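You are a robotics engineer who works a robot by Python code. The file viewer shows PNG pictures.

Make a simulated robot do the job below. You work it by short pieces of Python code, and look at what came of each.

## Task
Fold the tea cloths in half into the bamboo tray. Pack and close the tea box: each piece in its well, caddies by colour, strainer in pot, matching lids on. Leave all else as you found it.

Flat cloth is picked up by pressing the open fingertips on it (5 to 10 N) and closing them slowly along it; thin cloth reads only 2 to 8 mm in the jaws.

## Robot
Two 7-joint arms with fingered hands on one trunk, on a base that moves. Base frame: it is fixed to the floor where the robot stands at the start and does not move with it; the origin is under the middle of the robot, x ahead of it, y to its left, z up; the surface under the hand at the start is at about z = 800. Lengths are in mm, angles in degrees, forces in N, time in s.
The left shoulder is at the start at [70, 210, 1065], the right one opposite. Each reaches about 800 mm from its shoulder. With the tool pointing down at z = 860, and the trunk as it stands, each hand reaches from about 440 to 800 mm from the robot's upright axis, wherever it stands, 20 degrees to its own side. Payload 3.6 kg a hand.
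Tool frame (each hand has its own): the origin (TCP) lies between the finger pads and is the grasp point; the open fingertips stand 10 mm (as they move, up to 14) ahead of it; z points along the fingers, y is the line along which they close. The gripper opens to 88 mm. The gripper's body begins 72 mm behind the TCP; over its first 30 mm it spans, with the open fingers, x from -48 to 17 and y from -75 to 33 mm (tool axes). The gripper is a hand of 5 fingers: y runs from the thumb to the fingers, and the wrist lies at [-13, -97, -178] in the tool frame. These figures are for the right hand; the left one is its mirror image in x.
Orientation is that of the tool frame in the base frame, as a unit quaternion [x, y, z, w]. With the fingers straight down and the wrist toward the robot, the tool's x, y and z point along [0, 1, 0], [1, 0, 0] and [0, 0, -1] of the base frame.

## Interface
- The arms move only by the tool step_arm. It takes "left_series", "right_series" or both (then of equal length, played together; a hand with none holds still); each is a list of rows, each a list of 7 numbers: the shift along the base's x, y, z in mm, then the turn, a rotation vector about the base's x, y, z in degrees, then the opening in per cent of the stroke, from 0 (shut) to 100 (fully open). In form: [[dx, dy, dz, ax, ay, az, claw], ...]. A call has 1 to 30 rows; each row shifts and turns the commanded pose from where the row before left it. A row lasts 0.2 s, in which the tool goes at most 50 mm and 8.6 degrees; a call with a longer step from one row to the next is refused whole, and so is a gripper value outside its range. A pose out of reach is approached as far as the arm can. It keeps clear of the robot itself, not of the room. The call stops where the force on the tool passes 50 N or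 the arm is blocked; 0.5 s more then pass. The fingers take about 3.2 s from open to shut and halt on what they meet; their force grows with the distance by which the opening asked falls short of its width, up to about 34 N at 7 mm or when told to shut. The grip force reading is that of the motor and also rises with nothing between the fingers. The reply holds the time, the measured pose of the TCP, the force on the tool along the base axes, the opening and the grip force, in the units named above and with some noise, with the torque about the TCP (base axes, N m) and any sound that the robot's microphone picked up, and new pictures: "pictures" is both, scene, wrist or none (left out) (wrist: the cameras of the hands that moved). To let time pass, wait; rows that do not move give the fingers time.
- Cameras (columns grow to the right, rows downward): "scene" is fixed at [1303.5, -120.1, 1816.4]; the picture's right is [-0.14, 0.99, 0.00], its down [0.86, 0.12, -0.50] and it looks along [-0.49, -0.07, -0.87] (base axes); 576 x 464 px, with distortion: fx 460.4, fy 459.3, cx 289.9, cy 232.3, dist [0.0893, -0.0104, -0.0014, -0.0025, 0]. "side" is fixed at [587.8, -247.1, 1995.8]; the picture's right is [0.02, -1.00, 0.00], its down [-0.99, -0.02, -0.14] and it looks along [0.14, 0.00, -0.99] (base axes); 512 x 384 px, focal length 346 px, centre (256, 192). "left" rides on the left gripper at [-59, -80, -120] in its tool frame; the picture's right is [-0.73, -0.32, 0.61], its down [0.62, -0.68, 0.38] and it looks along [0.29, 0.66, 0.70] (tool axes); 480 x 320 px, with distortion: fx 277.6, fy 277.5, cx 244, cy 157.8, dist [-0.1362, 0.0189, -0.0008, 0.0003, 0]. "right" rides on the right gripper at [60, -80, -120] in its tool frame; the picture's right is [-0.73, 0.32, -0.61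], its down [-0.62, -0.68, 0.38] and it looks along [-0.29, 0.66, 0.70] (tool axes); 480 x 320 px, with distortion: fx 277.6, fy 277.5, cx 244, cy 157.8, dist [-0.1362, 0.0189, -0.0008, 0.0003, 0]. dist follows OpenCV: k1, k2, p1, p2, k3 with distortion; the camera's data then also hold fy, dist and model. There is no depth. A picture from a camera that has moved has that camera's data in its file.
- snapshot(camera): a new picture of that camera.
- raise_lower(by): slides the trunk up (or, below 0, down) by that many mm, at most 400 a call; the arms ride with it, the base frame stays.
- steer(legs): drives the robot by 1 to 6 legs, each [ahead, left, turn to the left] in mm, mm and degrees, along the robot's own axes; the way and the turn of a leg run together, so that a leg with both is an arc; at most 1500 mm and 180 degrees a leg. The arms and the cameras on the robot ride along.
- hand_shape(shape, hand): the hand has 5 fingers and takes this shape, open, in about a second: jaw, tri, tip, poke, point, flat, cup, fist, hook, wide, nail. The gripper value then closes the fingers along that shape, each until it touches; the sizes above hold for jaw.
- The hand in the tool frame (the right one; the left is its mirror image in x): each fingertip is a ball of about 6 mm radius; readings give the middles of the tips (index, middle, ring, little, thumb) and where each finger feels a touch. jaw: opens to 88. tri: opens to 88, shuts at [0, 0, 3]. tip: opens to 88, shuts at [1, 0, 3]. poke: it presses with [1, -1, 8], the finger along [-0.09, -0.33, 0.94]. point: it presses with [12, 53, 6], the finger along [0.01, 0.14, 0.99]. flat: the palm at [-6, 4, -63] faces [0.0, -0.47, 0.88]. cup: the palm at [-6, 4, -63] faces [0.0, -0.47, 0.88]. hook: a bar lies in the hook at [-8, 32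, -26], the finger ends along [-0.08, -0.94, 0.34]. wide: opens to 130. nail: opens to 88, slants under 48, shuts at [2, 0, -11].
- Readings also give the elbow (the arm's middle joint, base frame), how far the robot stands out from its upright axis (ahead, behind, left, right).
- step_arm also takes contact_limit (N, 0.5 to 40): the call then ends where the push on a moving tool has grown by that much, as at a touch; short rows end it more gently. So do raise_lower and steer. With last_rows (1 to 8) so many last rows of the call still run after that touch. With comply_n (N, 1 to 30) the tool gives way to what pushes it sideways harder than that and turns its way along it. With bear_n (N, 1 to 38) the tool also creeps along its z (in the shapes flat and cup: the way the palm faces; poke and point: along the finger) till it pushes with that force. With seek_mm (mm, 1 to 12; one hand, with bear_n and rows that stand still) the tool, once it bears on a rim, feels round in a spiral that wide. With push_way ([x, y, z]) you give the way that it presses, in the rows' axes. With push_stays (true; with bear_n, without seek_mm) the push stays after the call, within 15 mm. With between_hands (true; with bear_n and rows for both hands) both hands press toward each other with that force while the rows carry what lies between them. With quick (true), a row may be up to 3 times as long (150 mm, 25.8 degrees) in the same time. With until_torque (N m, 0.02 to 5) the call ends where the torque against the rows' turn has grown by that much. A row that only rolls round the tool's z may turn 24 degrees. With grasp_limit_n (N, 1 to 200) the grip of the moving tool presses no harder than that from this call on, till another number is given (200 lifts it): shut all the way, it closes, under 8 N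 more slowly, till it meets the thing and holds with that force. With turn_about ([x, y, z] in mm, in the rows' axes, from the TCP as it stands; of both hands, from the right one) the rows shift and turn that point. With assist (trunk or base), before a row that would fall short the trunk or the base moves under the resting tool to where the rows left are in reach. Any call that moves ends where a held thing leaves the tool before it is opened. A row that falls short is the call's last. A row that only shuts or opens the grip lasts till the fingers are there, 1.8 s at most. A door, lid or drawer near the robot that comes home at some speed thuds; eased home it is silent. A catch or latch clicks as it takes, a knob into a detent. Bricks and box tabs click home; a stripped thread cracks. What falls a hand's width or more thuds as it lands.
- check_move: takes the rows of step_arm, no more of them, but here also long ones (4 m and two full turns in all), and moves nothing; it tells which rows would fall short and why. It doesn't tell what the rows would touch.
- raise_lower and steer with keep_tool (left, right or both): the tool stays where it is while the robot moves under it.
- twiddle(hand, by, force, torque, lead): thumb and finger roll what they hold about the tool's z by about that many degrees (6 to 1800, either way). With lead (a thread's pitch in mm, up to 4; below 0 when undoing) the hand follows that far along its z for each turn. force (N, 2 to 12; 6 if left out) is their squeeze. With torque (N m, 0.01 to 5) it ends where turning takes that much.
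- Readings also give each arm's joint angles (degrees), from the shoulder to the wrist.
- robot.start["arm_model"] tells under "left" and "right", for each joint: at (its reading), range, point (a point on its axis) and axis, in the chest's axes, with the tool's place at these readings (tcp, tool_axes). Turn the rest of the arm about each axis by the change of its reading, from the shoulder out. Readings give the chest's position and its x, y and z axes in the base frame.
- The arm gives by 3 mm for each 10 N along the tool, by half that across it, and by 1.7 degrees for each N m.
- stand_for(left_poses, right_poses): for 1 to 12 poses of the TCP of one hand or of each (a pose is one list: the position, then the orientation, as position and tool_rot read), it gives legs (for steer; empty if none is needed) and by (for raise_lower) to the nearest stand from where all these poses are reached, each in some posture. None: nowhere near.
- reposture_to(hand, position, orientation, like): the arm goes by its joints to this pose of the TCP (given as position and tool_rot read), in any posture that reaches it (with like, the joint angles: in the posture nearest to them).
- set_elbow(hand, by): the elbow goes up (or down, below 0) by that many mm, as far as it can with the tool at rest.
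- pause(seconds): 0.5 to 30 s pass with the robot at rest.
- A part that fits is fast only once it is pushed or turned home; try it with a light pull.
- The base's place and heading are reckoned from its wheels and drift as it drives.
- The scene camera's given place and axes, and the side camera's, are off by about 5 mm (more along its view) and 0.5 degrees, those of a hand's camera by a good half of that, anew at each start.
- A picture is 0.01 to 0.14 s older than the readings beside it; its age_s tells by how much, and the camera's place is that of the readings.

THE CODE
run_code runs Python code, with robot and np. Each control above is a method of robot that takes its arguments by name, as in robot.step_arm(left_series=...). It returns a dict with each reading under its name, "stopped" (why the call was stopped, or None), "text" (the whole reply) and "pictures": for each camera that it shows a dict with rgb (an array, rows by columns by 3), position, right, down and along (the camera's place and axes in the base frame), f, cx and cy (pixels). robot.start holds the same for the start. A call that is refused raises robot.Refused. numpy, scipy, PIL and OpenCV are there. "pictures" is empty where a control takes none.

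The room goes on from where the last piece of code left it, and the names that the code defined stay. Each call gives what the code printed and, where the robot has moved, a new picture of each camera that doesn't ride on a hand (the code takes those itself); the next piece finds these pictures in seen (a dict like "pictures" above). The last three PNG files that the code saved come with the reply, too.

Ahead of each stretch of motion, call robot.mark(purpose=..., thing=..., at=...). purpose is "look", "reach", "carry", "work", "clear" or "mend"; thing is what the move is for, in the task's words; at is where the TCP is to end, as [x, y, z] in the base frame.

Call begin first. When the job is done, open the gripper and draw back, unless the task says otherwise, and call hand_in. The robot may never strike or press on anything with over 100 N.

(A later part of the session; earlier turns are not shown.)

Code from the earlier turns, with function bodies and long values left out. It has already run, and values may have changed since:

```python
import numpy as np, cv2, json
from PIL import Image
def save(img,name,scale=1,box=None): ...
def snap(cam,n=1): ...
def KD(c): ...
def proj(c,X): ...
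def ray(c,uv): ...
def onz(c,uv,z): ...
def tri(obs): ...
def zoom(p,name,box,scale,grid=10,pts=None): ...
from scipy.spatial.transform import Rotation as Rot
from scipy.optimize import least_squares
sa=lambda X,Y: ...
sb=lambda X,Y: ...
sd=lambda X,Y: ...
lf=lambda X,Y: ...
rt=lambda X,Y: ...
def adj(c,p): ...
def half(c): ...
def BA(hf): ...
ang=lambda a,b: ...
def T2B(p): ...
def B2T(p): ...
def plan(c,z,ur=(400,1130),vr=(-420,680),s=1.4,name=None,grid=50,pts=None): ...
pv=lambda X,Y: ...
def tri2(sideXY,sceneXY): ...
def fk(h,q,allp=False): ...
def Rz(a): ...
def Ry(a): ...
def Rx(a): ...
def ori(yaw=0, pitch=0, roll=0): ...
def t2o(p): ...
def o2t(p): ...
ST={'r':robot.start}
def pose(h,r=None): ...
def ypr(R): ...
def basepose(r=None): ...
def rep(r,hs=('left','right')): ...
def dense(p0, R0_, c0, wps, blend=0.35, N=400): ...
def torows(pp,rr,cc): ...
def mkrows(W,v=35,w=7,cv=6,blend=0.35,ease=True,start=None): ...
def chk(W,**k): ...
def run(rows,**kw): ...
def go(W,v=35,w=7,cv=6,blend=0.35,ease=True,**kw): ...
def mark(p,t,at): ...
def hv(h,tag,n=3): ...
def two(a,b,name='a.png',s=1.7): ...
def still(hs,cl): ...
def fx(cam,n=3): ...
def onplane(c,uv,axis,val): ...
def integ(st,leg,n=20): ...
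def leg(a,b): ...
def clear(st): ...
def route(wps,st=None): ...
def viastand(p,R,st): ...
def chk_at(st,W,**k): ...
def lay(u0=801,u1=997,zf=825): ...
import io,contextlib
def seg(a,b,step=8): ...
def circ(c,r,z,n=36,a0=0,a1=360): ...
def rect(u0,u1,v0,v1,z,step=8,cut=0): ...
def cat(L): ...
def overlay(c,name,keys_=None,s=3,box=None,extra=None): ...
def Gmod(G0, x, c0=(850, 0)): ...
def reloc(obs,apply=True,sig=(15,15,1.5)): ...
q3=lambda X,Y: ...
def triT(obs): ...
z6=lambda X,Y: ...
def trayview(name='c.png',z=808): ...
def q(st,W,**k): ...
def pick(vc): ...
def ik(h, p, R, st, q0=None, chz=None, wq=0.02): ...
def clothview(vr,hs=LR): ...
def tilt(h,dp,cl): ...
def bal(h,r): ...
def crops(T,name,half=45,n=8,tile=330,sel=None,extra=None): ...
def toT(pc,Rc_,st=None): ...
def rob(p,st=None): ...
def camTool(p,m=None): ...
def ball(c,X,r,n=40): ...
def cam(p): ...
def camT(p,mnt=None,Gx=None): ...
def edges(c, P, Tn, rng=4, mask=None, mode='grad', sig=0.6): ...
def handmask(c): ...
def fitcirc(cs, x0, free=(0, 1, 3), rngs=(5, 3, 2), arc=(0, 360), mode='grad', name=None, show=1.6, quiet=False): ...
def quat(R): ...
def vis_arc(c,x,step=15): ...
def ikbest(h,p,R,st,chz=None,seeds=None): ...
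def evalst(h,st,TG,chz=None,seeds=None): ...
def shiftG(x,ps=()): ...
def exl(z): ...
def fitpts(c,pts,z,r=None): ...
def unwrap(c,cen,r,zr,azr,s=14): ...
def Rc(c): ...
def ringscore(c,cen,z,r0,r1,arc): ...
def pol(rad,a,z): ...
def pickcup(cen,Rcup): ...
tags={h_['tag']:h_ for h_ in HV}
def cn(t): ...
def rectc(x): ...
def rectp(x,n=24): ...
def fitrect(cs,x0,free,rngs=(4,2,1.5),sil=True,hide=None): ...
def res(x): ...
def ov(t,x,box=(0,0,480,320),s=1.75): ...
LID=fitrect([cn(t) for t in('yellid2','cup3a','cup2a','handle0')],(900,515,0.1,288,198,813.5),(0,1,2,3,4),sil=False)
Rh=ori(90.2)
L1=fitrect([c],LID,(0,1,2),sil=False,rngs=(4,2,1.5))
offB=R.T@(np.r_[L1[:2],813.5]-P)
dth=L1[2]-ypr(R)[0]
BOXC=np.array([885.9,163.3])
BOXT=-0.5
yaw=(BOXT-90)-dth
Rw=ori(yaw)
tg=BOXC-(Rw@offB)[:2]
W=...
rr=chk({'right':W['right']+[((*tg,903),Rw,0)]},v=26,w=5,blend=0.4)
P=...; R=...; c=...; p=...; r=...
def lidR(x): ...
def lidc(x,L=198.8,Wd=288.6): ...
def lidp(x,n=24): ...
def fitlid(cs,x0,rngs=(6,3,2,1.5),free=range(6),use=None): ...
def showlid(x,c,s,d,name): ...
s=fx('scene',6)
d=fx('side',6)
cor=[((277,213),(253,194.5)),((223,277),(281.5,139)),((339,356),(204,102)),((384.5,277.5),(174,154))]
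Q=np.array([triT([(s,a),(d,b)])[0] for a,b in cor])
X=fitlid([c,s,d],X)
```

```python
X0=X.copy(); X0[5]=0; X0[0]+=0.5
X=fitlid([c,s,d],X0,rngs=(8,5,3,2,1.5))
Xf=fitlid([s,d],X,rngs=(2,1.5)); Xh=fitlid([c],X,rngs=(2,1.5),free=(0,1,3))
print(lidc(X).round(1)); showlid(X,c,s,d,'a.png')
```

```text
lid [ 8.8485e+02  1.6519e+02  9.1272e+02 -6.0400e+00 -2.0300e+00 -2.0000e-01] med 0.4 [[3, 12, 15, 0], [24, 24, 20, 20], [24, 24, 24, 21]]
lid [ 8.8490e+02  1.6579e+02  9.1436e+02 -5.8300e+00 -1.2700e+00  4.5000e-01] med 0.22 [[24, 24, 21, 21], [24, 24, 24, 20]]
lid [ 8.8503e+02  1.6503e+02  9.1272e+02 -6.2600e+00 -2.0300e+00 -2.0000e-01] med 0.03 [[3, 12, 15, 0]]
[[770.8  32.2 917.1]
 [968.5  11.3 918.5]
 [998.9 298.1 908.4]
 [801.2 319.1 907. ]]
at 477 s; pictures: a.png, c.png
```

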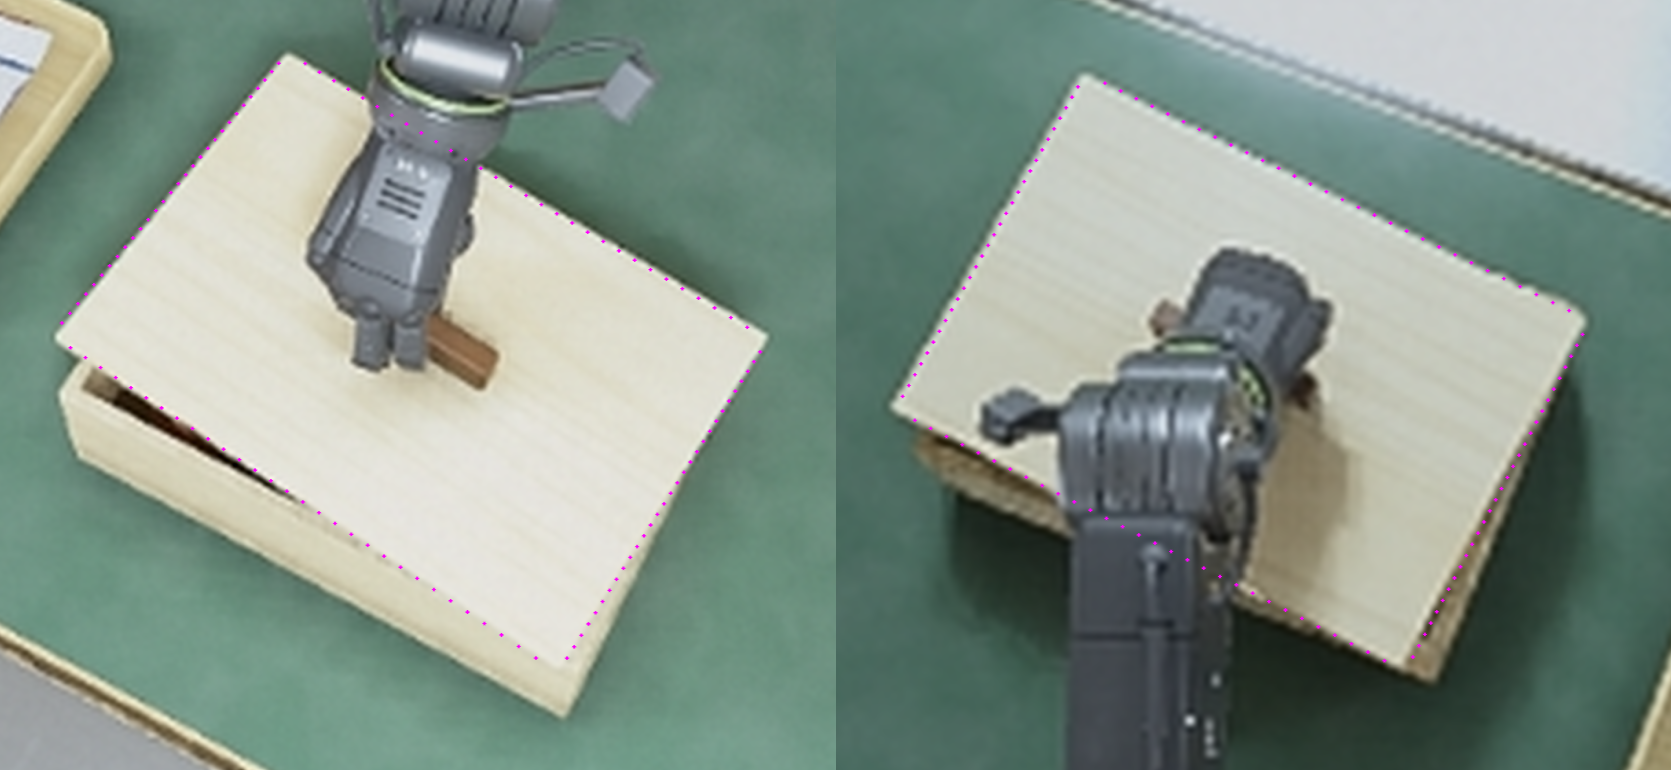

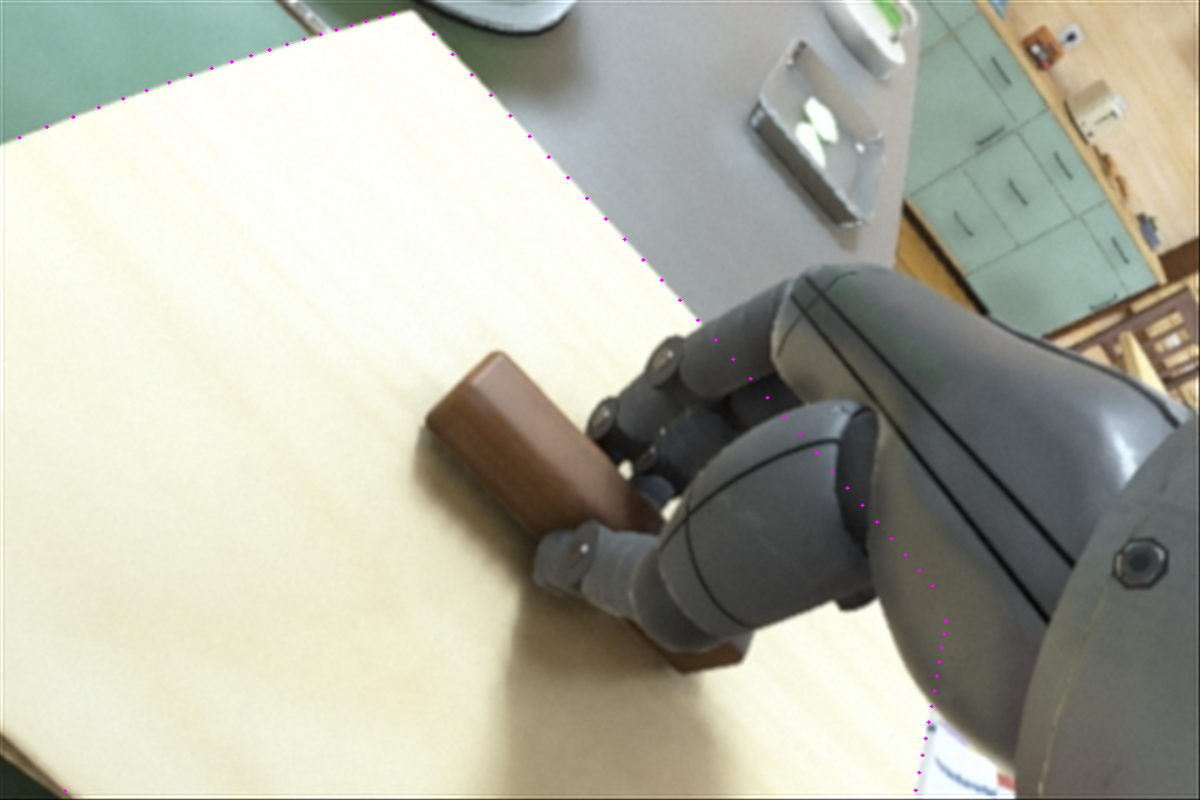

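```python
def lidmove(X,tc,tyaw,gain=1.0):
    P,R=pose('right'); dR=Rz(tyaw)@lidR(X).T
    dR=Rot.from_rotvec(Rot.from_matrix(dR).as_rotvec()*gain).as_matrix()
    return np.array(tc)+dR@(P-X[:3]),dR@R
Xm=np.array([884.9,165.3,913.3,-6.0,-1.75,0.0])
Pt,Rt_=lidmove(Xm,(886.0,163.7,906),-0.55); print(Pt,ypr(Rt_))
mark('carry','tea box lid',(Pt[0],Pt[1],905))
r=go({'right':[(Pt,Rt_,0)]},v=4,w=1.5)
p=hv('right','boxlid2'); c=cam(p); s=fx('scene',6); d=fx('side',6)
X=fitlid([c,s,d],(886,163.7,906,-0.55,0,0),rngs=(6,4,2,1.5),use=[(1,1,1,1),(1,0,1,1),(0,1,1,0)])
print(lidc(X).round(1),r['right_fingertips']); showlid(X,c,s,d,'a.png')
```

```text
[887.57871608 161.51248476 919.53523248] [9.14621501 0.20490855 1.67806601]
t 478.8 stopped None base [112.8 334.9  70.3] chest z 1063.9
  right [888.  161.3 919.2] ypr [8.8 0.4 1.4] F [ 0.6  0.9 -2.1] M [-0.06, 0.11, -0.04] w 7.0 gf 29.8 q [ 92. 131. -84.  78.  83. -60.   9.]
  * right_touch [[8.8, 8.4, 2.7], [-7.4, 6.2, 3.0], None, None, [1.8, -9.3, 1.9]]
  * right joints allow a turn about the tool's z of [110.0, -50.0]
lid [8.8700e+02 1.6356e+02 9.0683e+02 4.0000e+00 6.3000e-01 9.2000e-01] med 0.1 [[4, 13, 2, 0], [24, 0, 19, 24], [0, 24, 24, 0]]
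[[797.9  12.7 906.6]
 [996.2  26.6 903.6]
 [976.1 314.4 907. ]
 [777.8 300.6 910.1]] [[8.6, 10.0, 3.6], [-7.0, 9.0, 2.3], [-21.6, -4.4, -55.6], [-31.0, -4.3, -59.6], [1.5, -11.9, 1.0]]
at 479 s; pictures: scene, side, a.png, c.png
```

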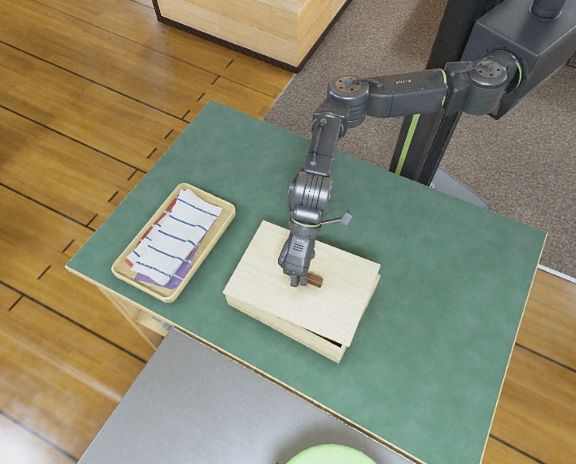

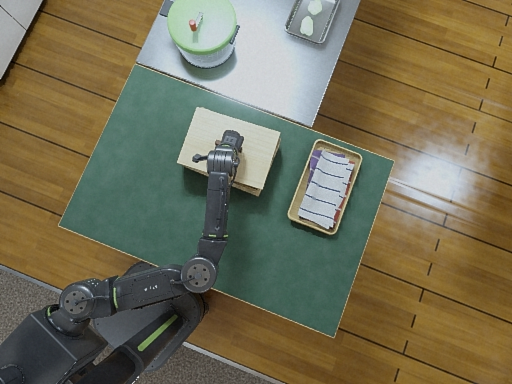

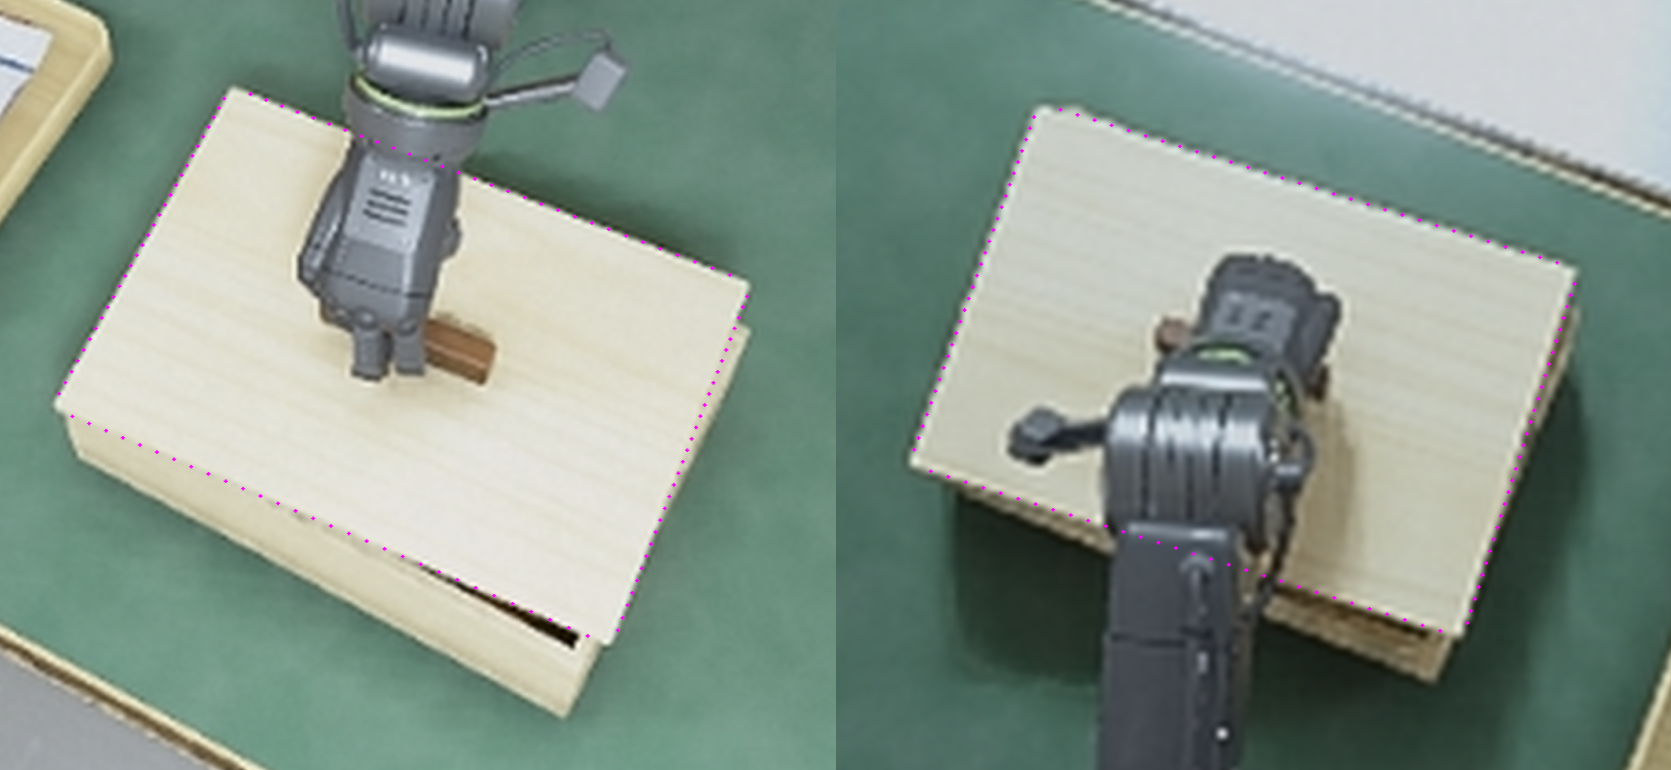

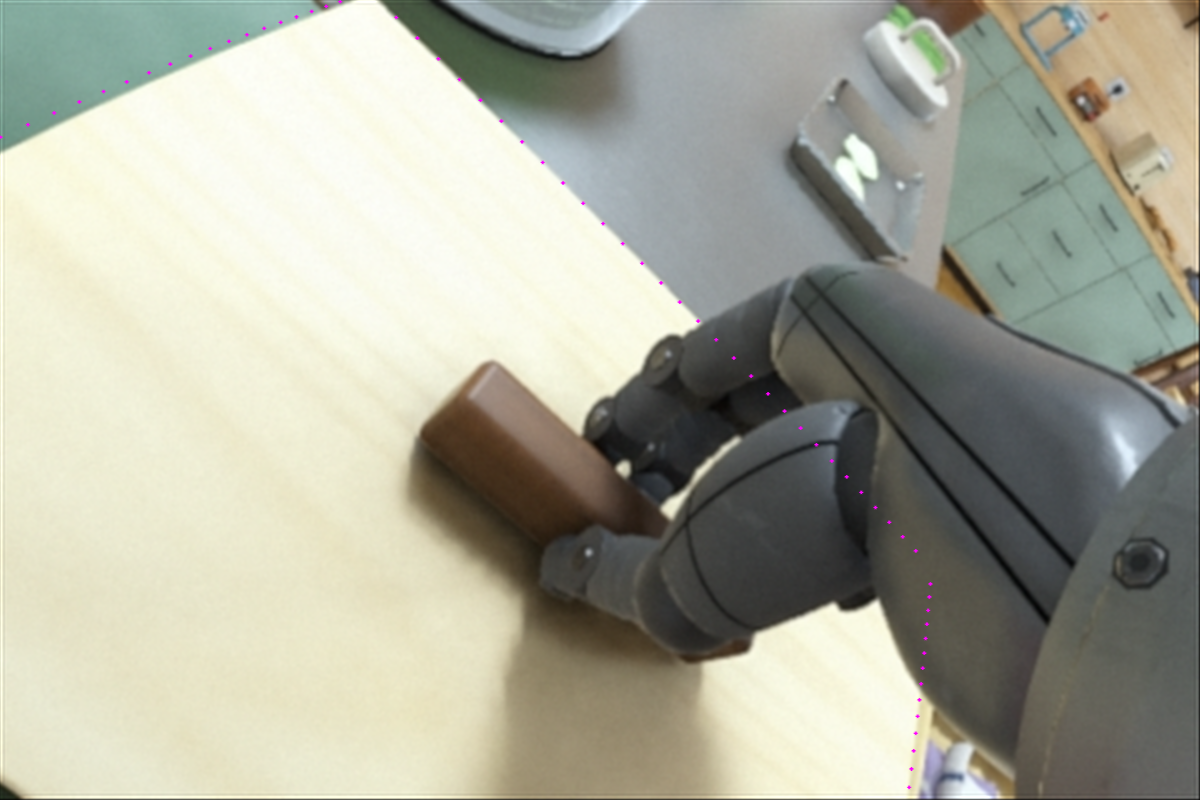

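```python
for k in range(3):
    r=robot.pause(seconds=0.7); ST['r']=r
    p=hv('right','boxlid3',1); c=cam(p); s=fx('scene',1); d=fx('side',1)
    X=fitlid([c,s,d],X,rngs=(10,7,4,2,1.5),use=[(1,1,1,1),(1,0,1,1),(0,1,1,0)]); print(r['clock'],r['right_fingertips'][:2],r['right_fingertips'][4])
showlid(X,c,s,d,'a.png')
```

```text
lid [8.8695e+02 1.6326e+02 9.0652e+02 4.2700e+00 6.7000e-01 5.8000e-01] med 0.07 [[4, 13, 0, 0], [24, 0, 20, 22], [0, 24, 24, 0]]
479.5 [[8.6, 10.0, 3.6], [-7.2, 10.4, 3.2]] [1.5, -11.9, 1.0]
lid [8.8926e+02 1.6413e+02 9.1016e+02 1.0970e+01 3.8000e-01 5.2000e+00] med 0.26 [[3, 14, 2, 0], [22, 0, 13, 21], [0, 22, 19, 0]]
480.2 [[8.6, 10.0, 3.6], [-8.8, 10.6, 4.8]] [-1.5, -11.7, 1.7]
lid [887.48 161.06 905.33  11.33   1.57   1.84] med 0.26 [[5, 14, 9, 0], [23, 0, 22, 23], [0, 22, 23, 0]]
480.9 [[8.6, 10.0, 3.6], [-8.8, 10.6, 4.8]] [-1.5, -11.7, 1.7]
at 481 s; pictures: scene, side, a.png, c.png
```

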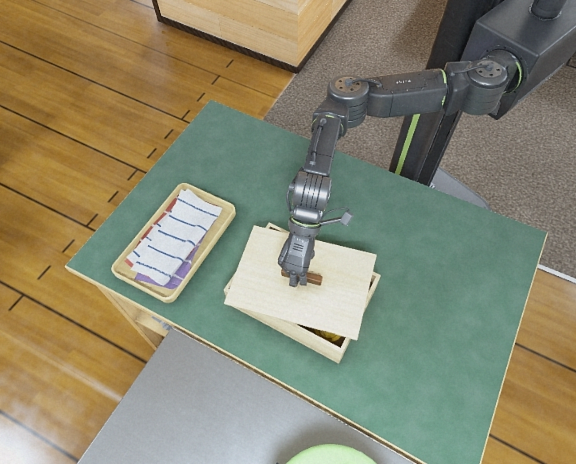

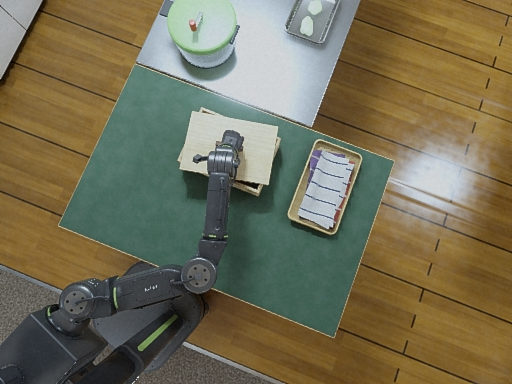

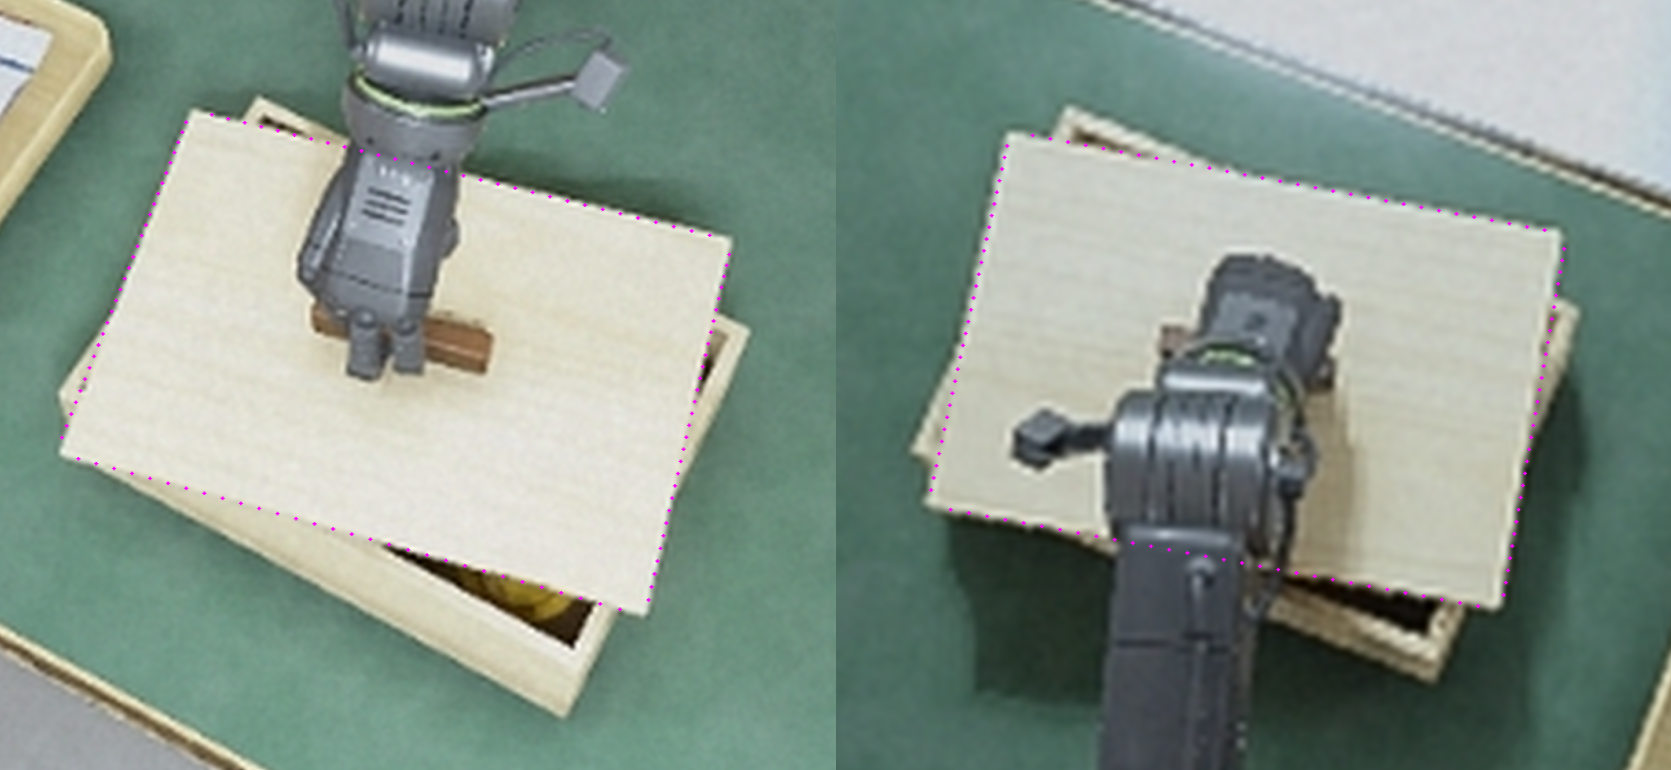

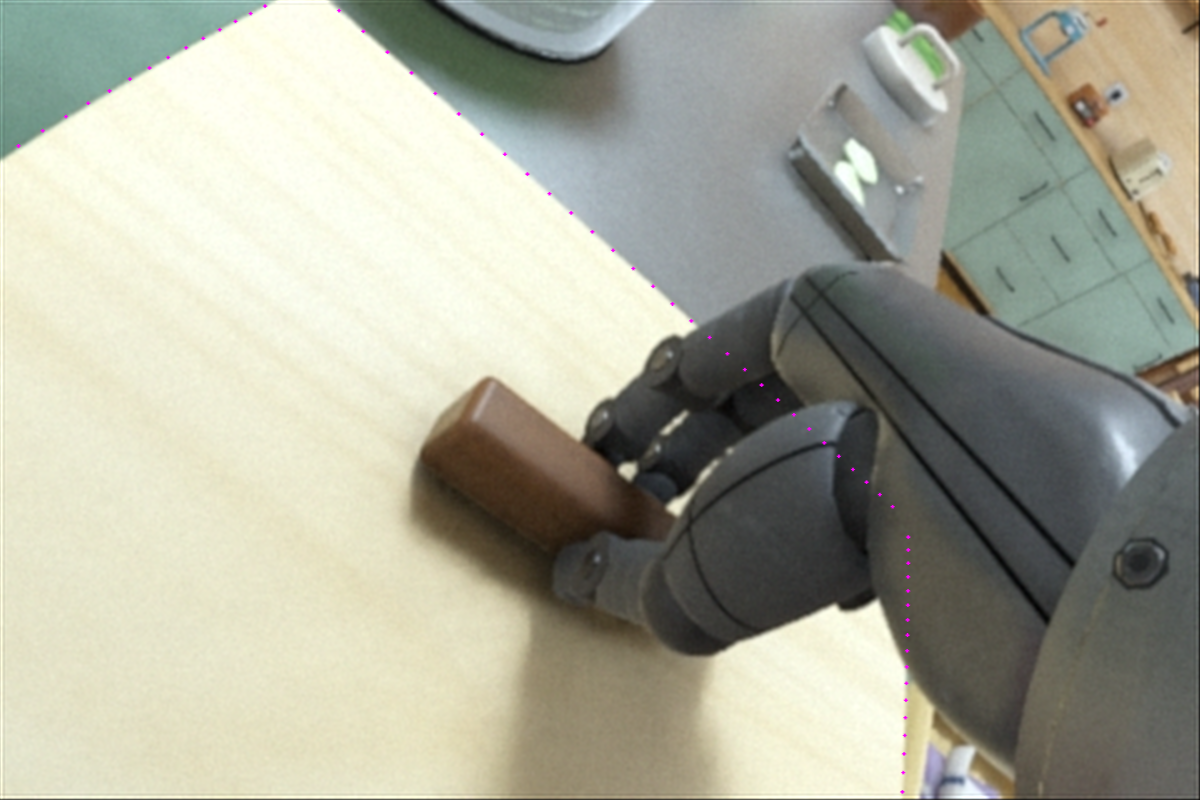

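```python
def lidyaw(p,X):
    c=cam(p); best=None
    for dy in (-8,-4,0,4,8):
        f_=io.StringIO()
        with contextlib.redirect_stdout(f_):
            x=fitlid([c],X+[0,0,0,dy,0,0],rngs=(8,4,2),free=(0,1,3))
        P,Tn=lidp(x); e,n,ok=edges(c,P,Tn,1.5); sc=ok.sum()
        if best is None or sc>best[0]: best=(sc,x)
    return best[1],best[0]
for k in range(4):
    r=robot.pause(seconds=0.6); ST['r']=r
    p=hv('right','boxlid3',1); x,n=lidyaw(p,X); print(r['clock'],x.round(1),n,r['right_fingertips'][:2],r['right_fingertips'][4],r['right_gripper_force'])
```

```text
481.5 [889.1 158.1 905.3   6.7   1.6   1.8] 27 [[6.0, 11.2, 3.0], [-7.8, 9.6, 3.0]] [-0.3, -12.2, 1.6] 29.8
482.1 [889.1 158.  905.3   6.8   1.6   1.8] 27 [[6.0, 11.2, 3.0], [-7.8, 9.6, 3.0]] [-0.3, -12.2, 1.6] 30.1
482.7 [889.2 158.  905.3   6.9   1.6   1.8] 27 [[6.0, 11.2, 3.0], [-7.8, 9.6, 3.0]] [-0.3, -12.2, 1.6] 29.8
483.3 [888.9 158.  905.3   6.7   1.6   1.8] 27 [[6.0, 11.2, 3.0], [-7.8, 9.6, 3.0]] [-0.3, -12.2, 1.6] 30.2
at 483 s; pictures: scene, side
```

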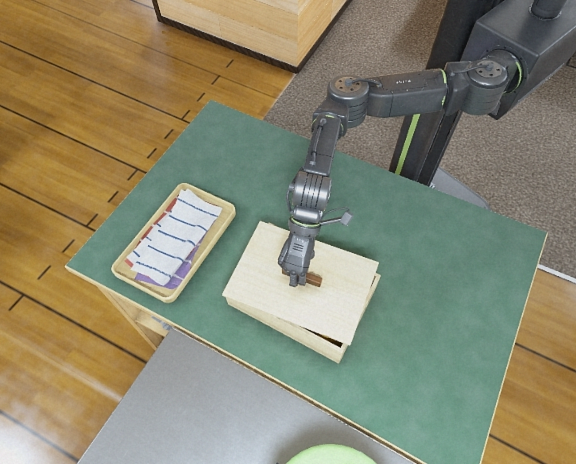

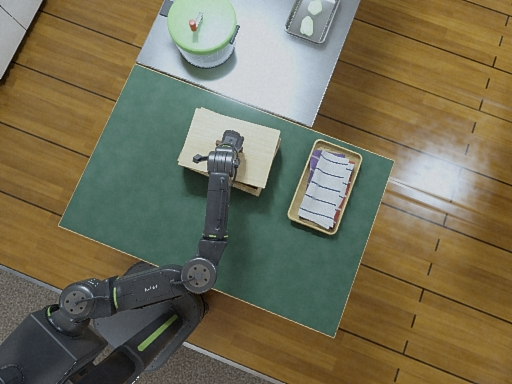

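```python
def measlid(X,n=2):
    p=hv('right','boxlid4',n); c=cam(p); s=fx('scene',n); d=fx('side',n)
    x,_=lidyaw(p,X); X=X.copy(); X[3]=x[3]
    X=fitlid([c,s,d],X,rngs=(9,6,4,2,1.5),use=[(1,1,1,1),(1,0,1,1),(0,1,1,0)])
    return X,c,s,d
X,c,s,d=measlid(np.array([887,162,906,6.5,0.8,0.6]))
showlid(X,c,s,d,'b.png')
assert abs(X[4])<3 and abs(X[5])<3 and abs(X[2]-906)<3
Pt,Rt_=lidmove(X,(886.0,163.6,902),-0.55); print(Pt,ypr(Rt_))
mark('carry','tea box lid',(Pt[0],Pt[1],905))
r=go({'right':[(Pt,Rt_,0)]},v=4,w=1.5)
X,c,s,d=measlid(np.array([886,163.6,902,-0.55,0,0])); print(r['right_fingertips'])
showlid(X,c,s,d,'a.png')
```

```text
lid [8.8708e+02 1.6072e+02 9.0523e+02 5.7200e+00 1.9000e-01 4.7000e-01] med 0.28 [[3, 13, 13, 0], [24, 0, 20, 22], [0, 22, 20, 0]]
[886.88703068 164.10313385 916.07506075] [2.56523115 0.7663814  1.24239973]
t 485.1 stopped None base [112.8 334.9  70.3] chest z 1063.9
  right [887.2 164.3 916.4] ypr [2.5 0.7 1.3] F [ 0.9 -0.7 -1.4] M [0.11, 0.11, 0.06] w 7.8 gf 30.2 q [ 90. 132. -84.  81.  78. -59.  20.]
  * right_touch [[6.5, 7.4, 3.5], [-8.7, 6.9, 3.2], None, None, [-0.1, -8.7, 1.6]]
  * right joints allow a turn about the tool's z of [100.0, -60.0]
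lid [ 8.8633e+02  1.6546e+02  9.0217e+02 -5.0000e-02 -1.3600e+00 -2.0000e-01] med 0.19 [[4, 8, 13, 0], [24, 0, 24, 18], [0, 24, 24, 0]]
[[7.1, 11.4, 2.9], [-8.9, 10.4, 2.9], [-21.6, -4.4, -55.6], [-31.0, -4.3, -59.6], [-0.3, -12.2, 1.6]]
at 485 s; pictures: scene, side, b.png, a.png, c.png
```

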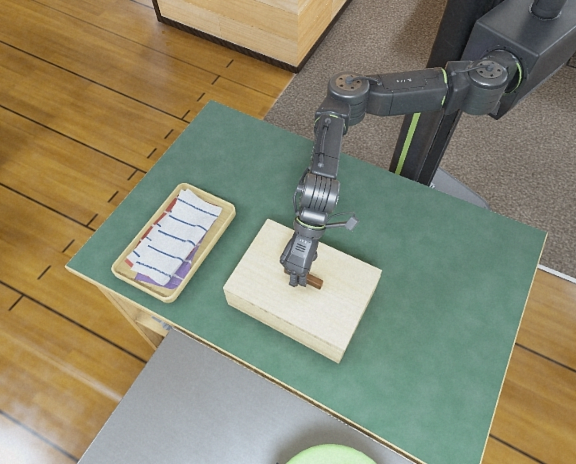

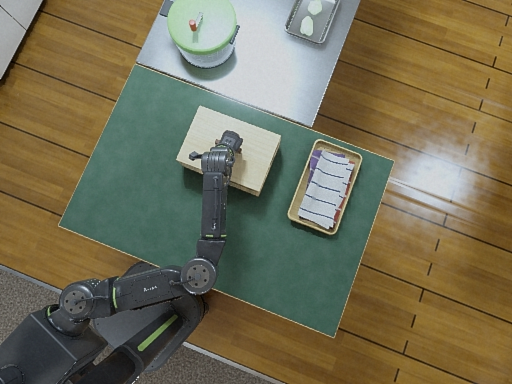

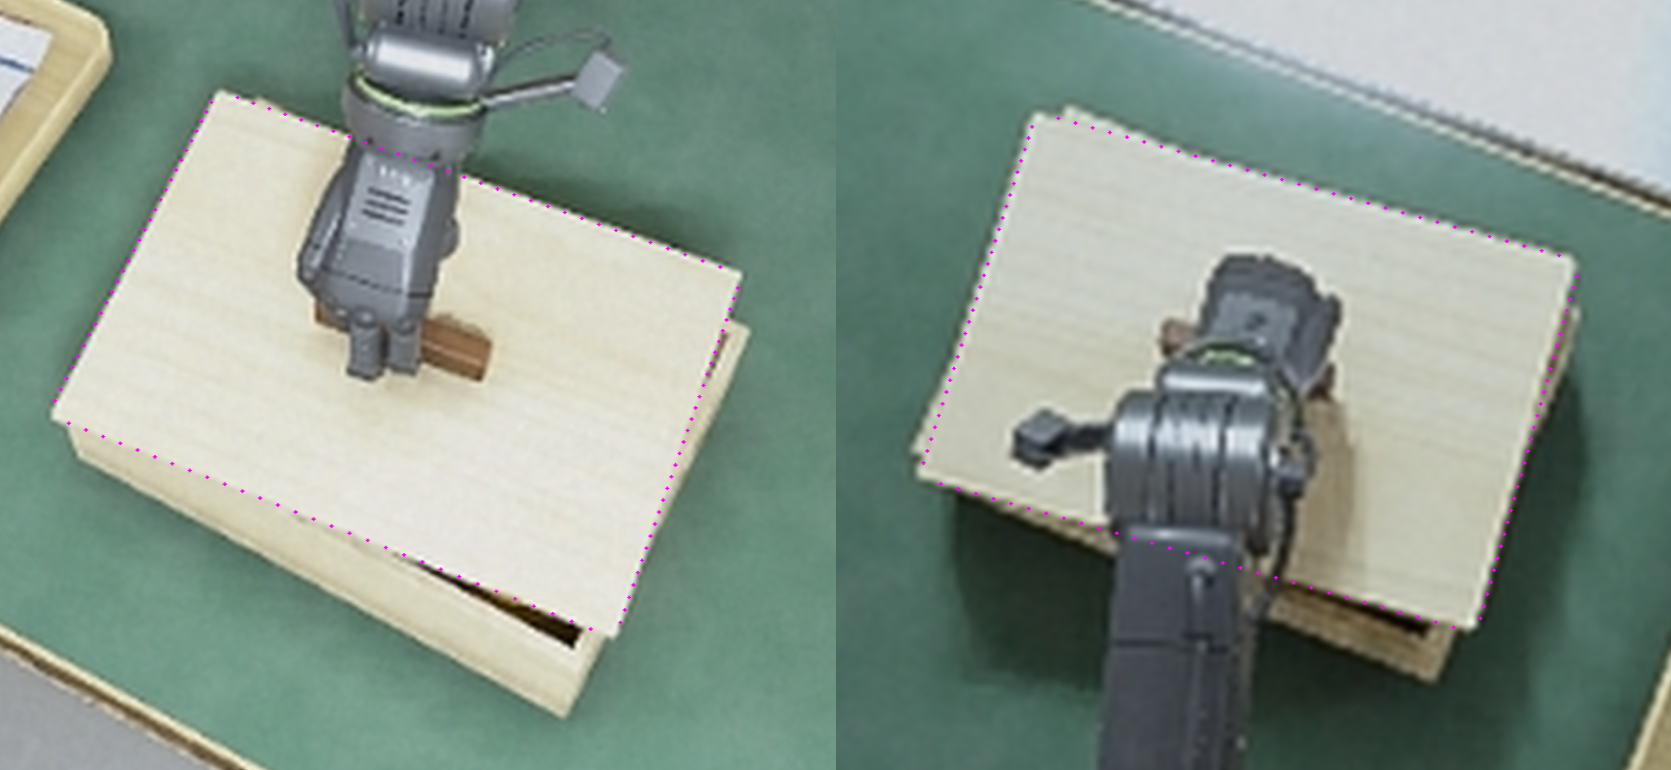

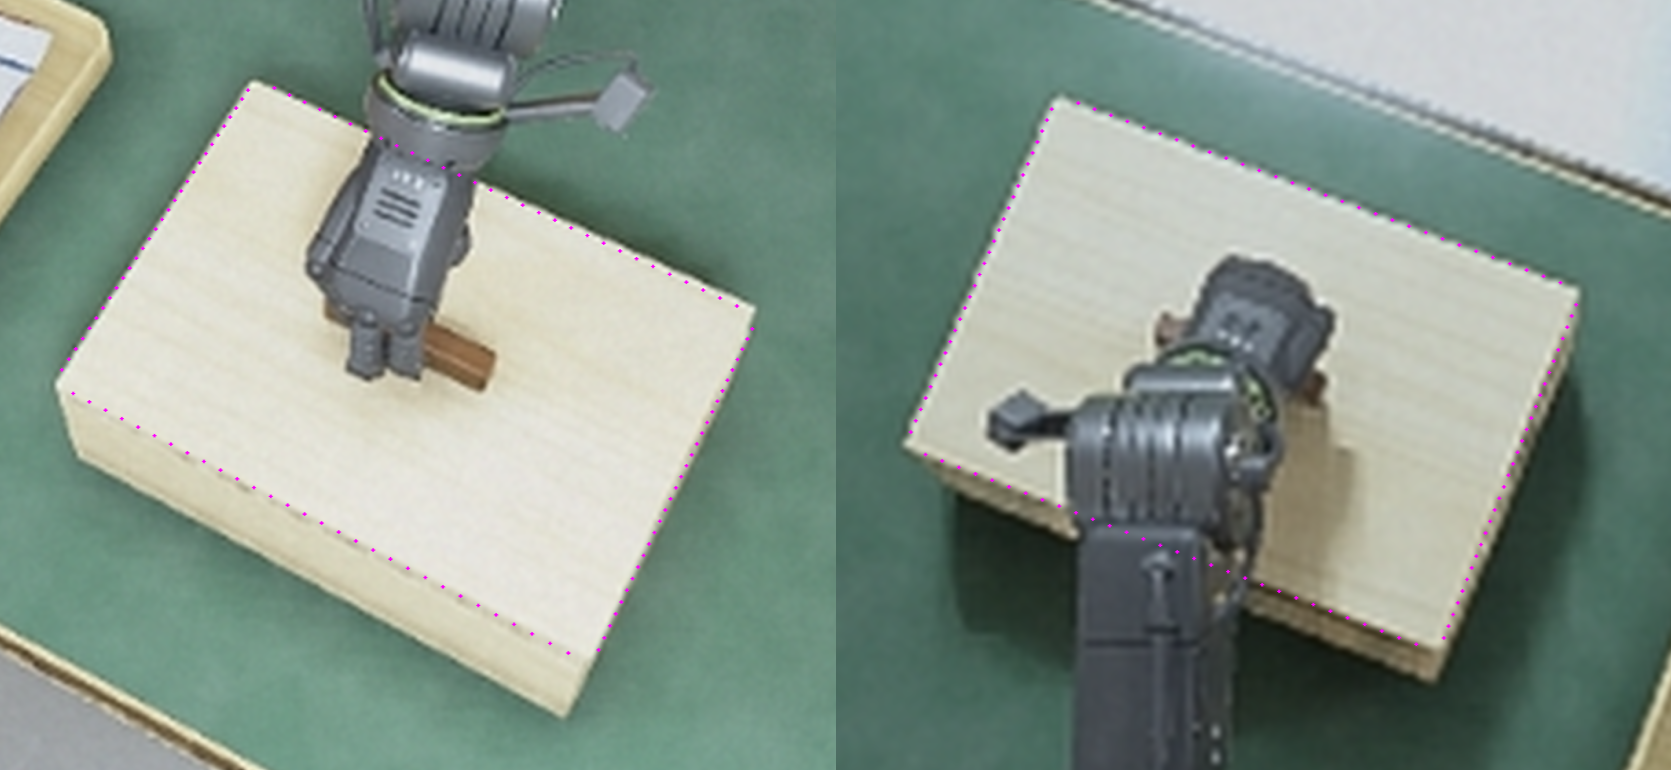

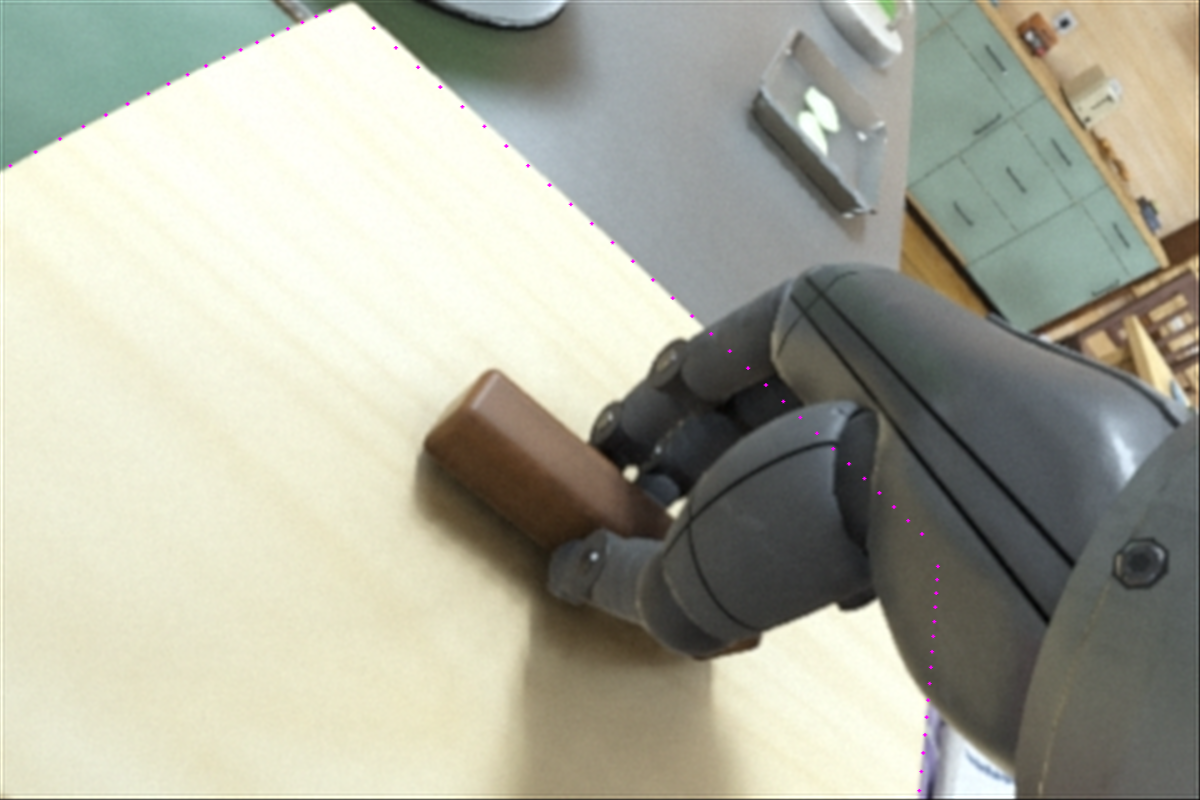

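```python
Xm=X.copy(); Xm[4]*=0.6
Pt,Rt_=lidmove(Xm,(886.0,163.8,901),-0.55); print(Pt,ypr(Rt_))
mark('carry','tea box lid',(Pt[0],Pt[1],905))
r=go({'right':[(Pt,Rt_,0),((Pt[0],Pt[1],900),Rt_,0)]},v=3,w=1,blend=0.1,contact_limit=6)
X,c,s,d=measlid(np.array([886,163.6,pose('right')[0][2]-14.2,-0.55,0,0]),3); print(r['right_fingertips'],lidc(X).round(1))
showlid(X,c,s,d,'a.png')
```

```text
[886.92288106 162.4098082  915.20814935] [2.03719203 0.52643144 2.1625978 ]
t 487.5 stopped stopped in row 9 (right hand): the force on the tool changed by as much as was asked; the commanded pose now lies on the row's line, as far along as the tool got base [112.8 334.9  70.3] chest z 1063.9
  right [886.6 162.3 904.2] ypr [2.  0.4 1.9] F [1.5 1.7 0.4] M [-0.08, 0.09, -0.09] w 7.5 gf 30.3 q [ 91. 132. -87.  81.  78. -58.  20.]
  * right_touch [[6.9, 8.7, 2.6], [-7.7, 6.4, 3.0], None, None, [1.0, -9.1, 1.4]]
  * right joints allow a turn about the tool's z of [100.0, -60.0]
  * stopped in row 9 (right hand) the force on the tool changed by as much as was asked; the commanded pose now lies on the row's line, as far along as the tool got
lid [ 8.8552e+02  1.6386e+02  8.8956e+02 -9.5000e-01 -7.5000e-01 -1.1700e+00] med 0.27 [[4, 13, 13, 0], [24, 0, 16, 17], [0, 24, 24, 0]]
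[[7.3, 9.7, 4.0], [-7.0, 9.9, 2.4], [-21.6, -4.4, -55.6], [-31.0, -4.3, -59.6], [-0.3, -12.2, 1.6]] [[783.7  21.2 889.3]
 [982.5  18.  893.4]
 [987.3 306.5 889.8]
 [788.6 309.8 885.7]]
at 488 s; pictures: scene, side, a.png, c.png
```

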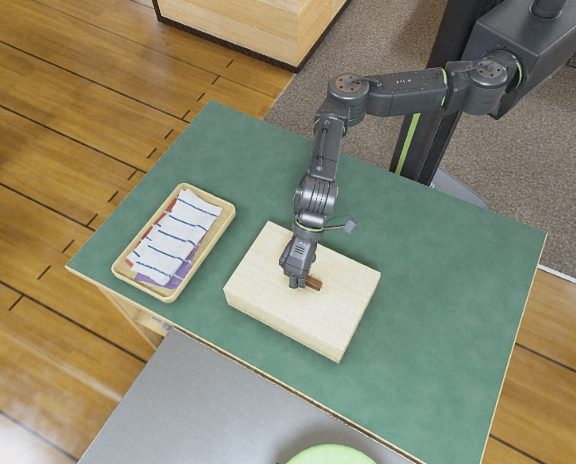

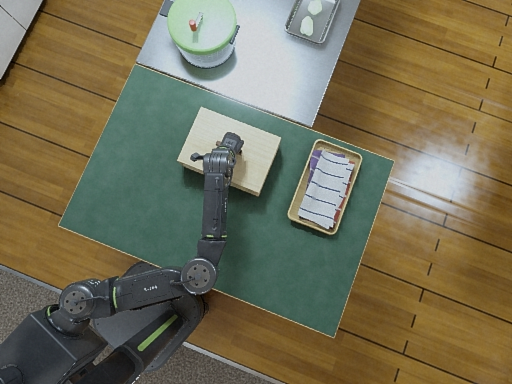

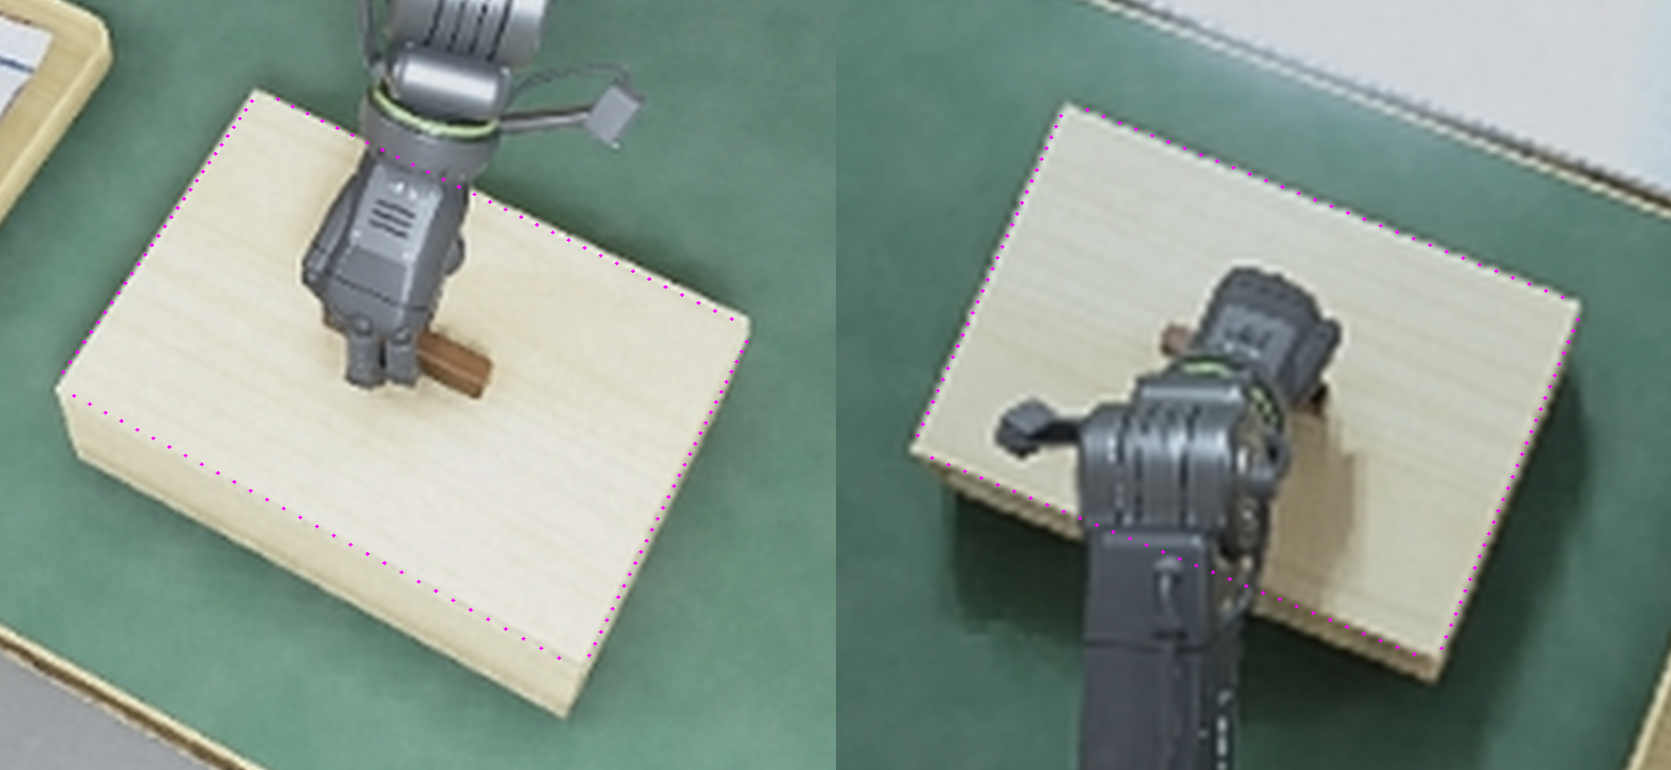

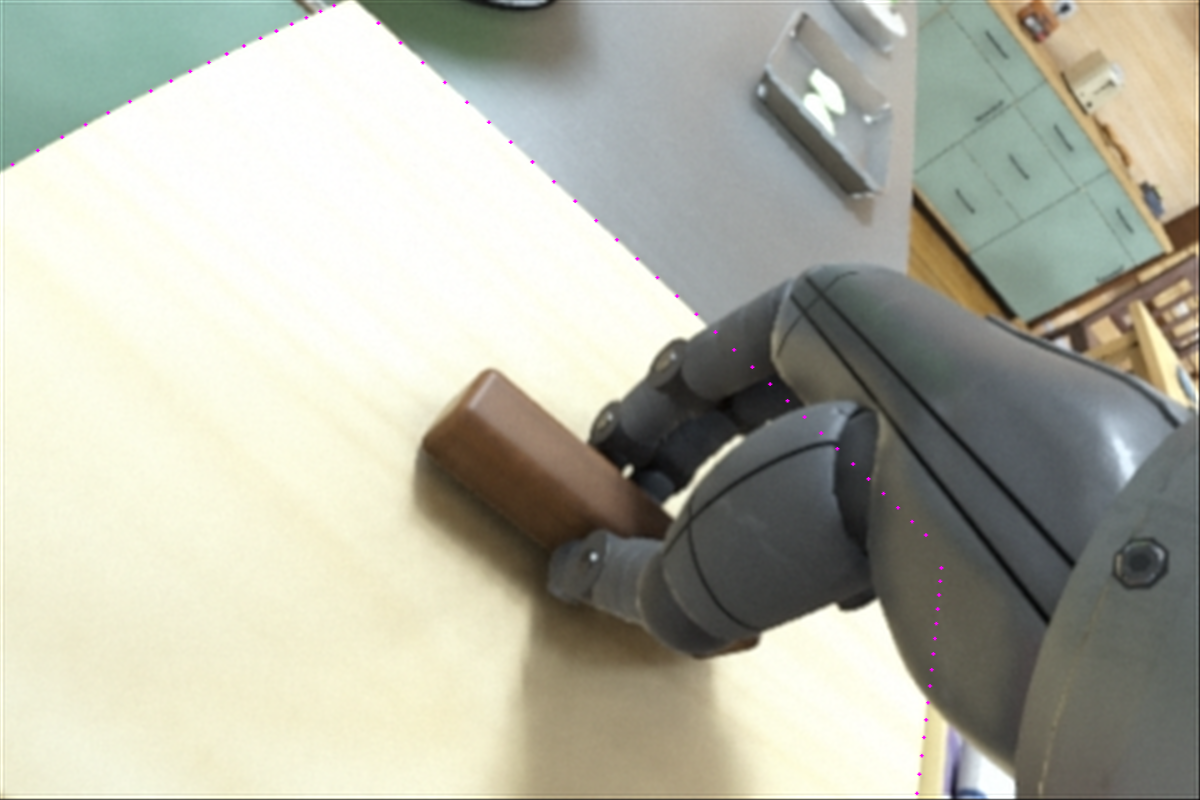

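```python
P,R=pose('right')
mark('work','tea box lid',(P[0],P[1],903))
r=run(still(['right'],[0]*9),bear_n=18)
print(r['right_fingertips'])
X2,c,s,d=measlid(np.array([885.8,163.8,889.6,-0.7,0,0]),3); print(lidc(X2).round(1))
showlid(X2,c,s,d,'a.png')
```

```text
t 489.5 stopped None base [112.8 334.9  70.3] chest z 1064.0
  right [886.3 162.5 903. ] ypr [2.  0.8 1.9] F [ 4.3 -0.5 15.5] M [-0.11, 0.13, -0.12] w 7.8 gf 30.2 q [ 92. 132. -87.  80.  78. -57.  20.]
  * left_mean force [0.3, 0.1, -0.48]
  * right_mean force [3.47, -1.26, 12.23]
  * right_touch [[7.1, 7.8, 2.4], [-6.8, 7.2, 2.6], None, None, [-0.2, -8.8, 2.1]]
  * right joints allow a turn about the tool's z of [100.0, -60.0]
[[7.3, 9.7, 4.0], [-7.0, 9.9, 2.4], [-21.6, -4.4, -55.6], [-31.0, -4.3, -59.6], [-0.3, -12.2, 1.6]]
lid [ 8.8499e+02  1.6563e+02  8.9196e+02 -2.2000e-01 -2.7100e+00 -1.5000e-01] med 0.15 [[2, 5, 13, 0], [24, 0, 24, 22], [0, 24, 24, 0]]
[[785.   21.9 898.5]
 [983.8  21.1 899.1]
 [985.  309.4 885.4]
 [786.2 310.1 884.9]]
at 490 s; pictures: scene, side, a.png, c.png
```

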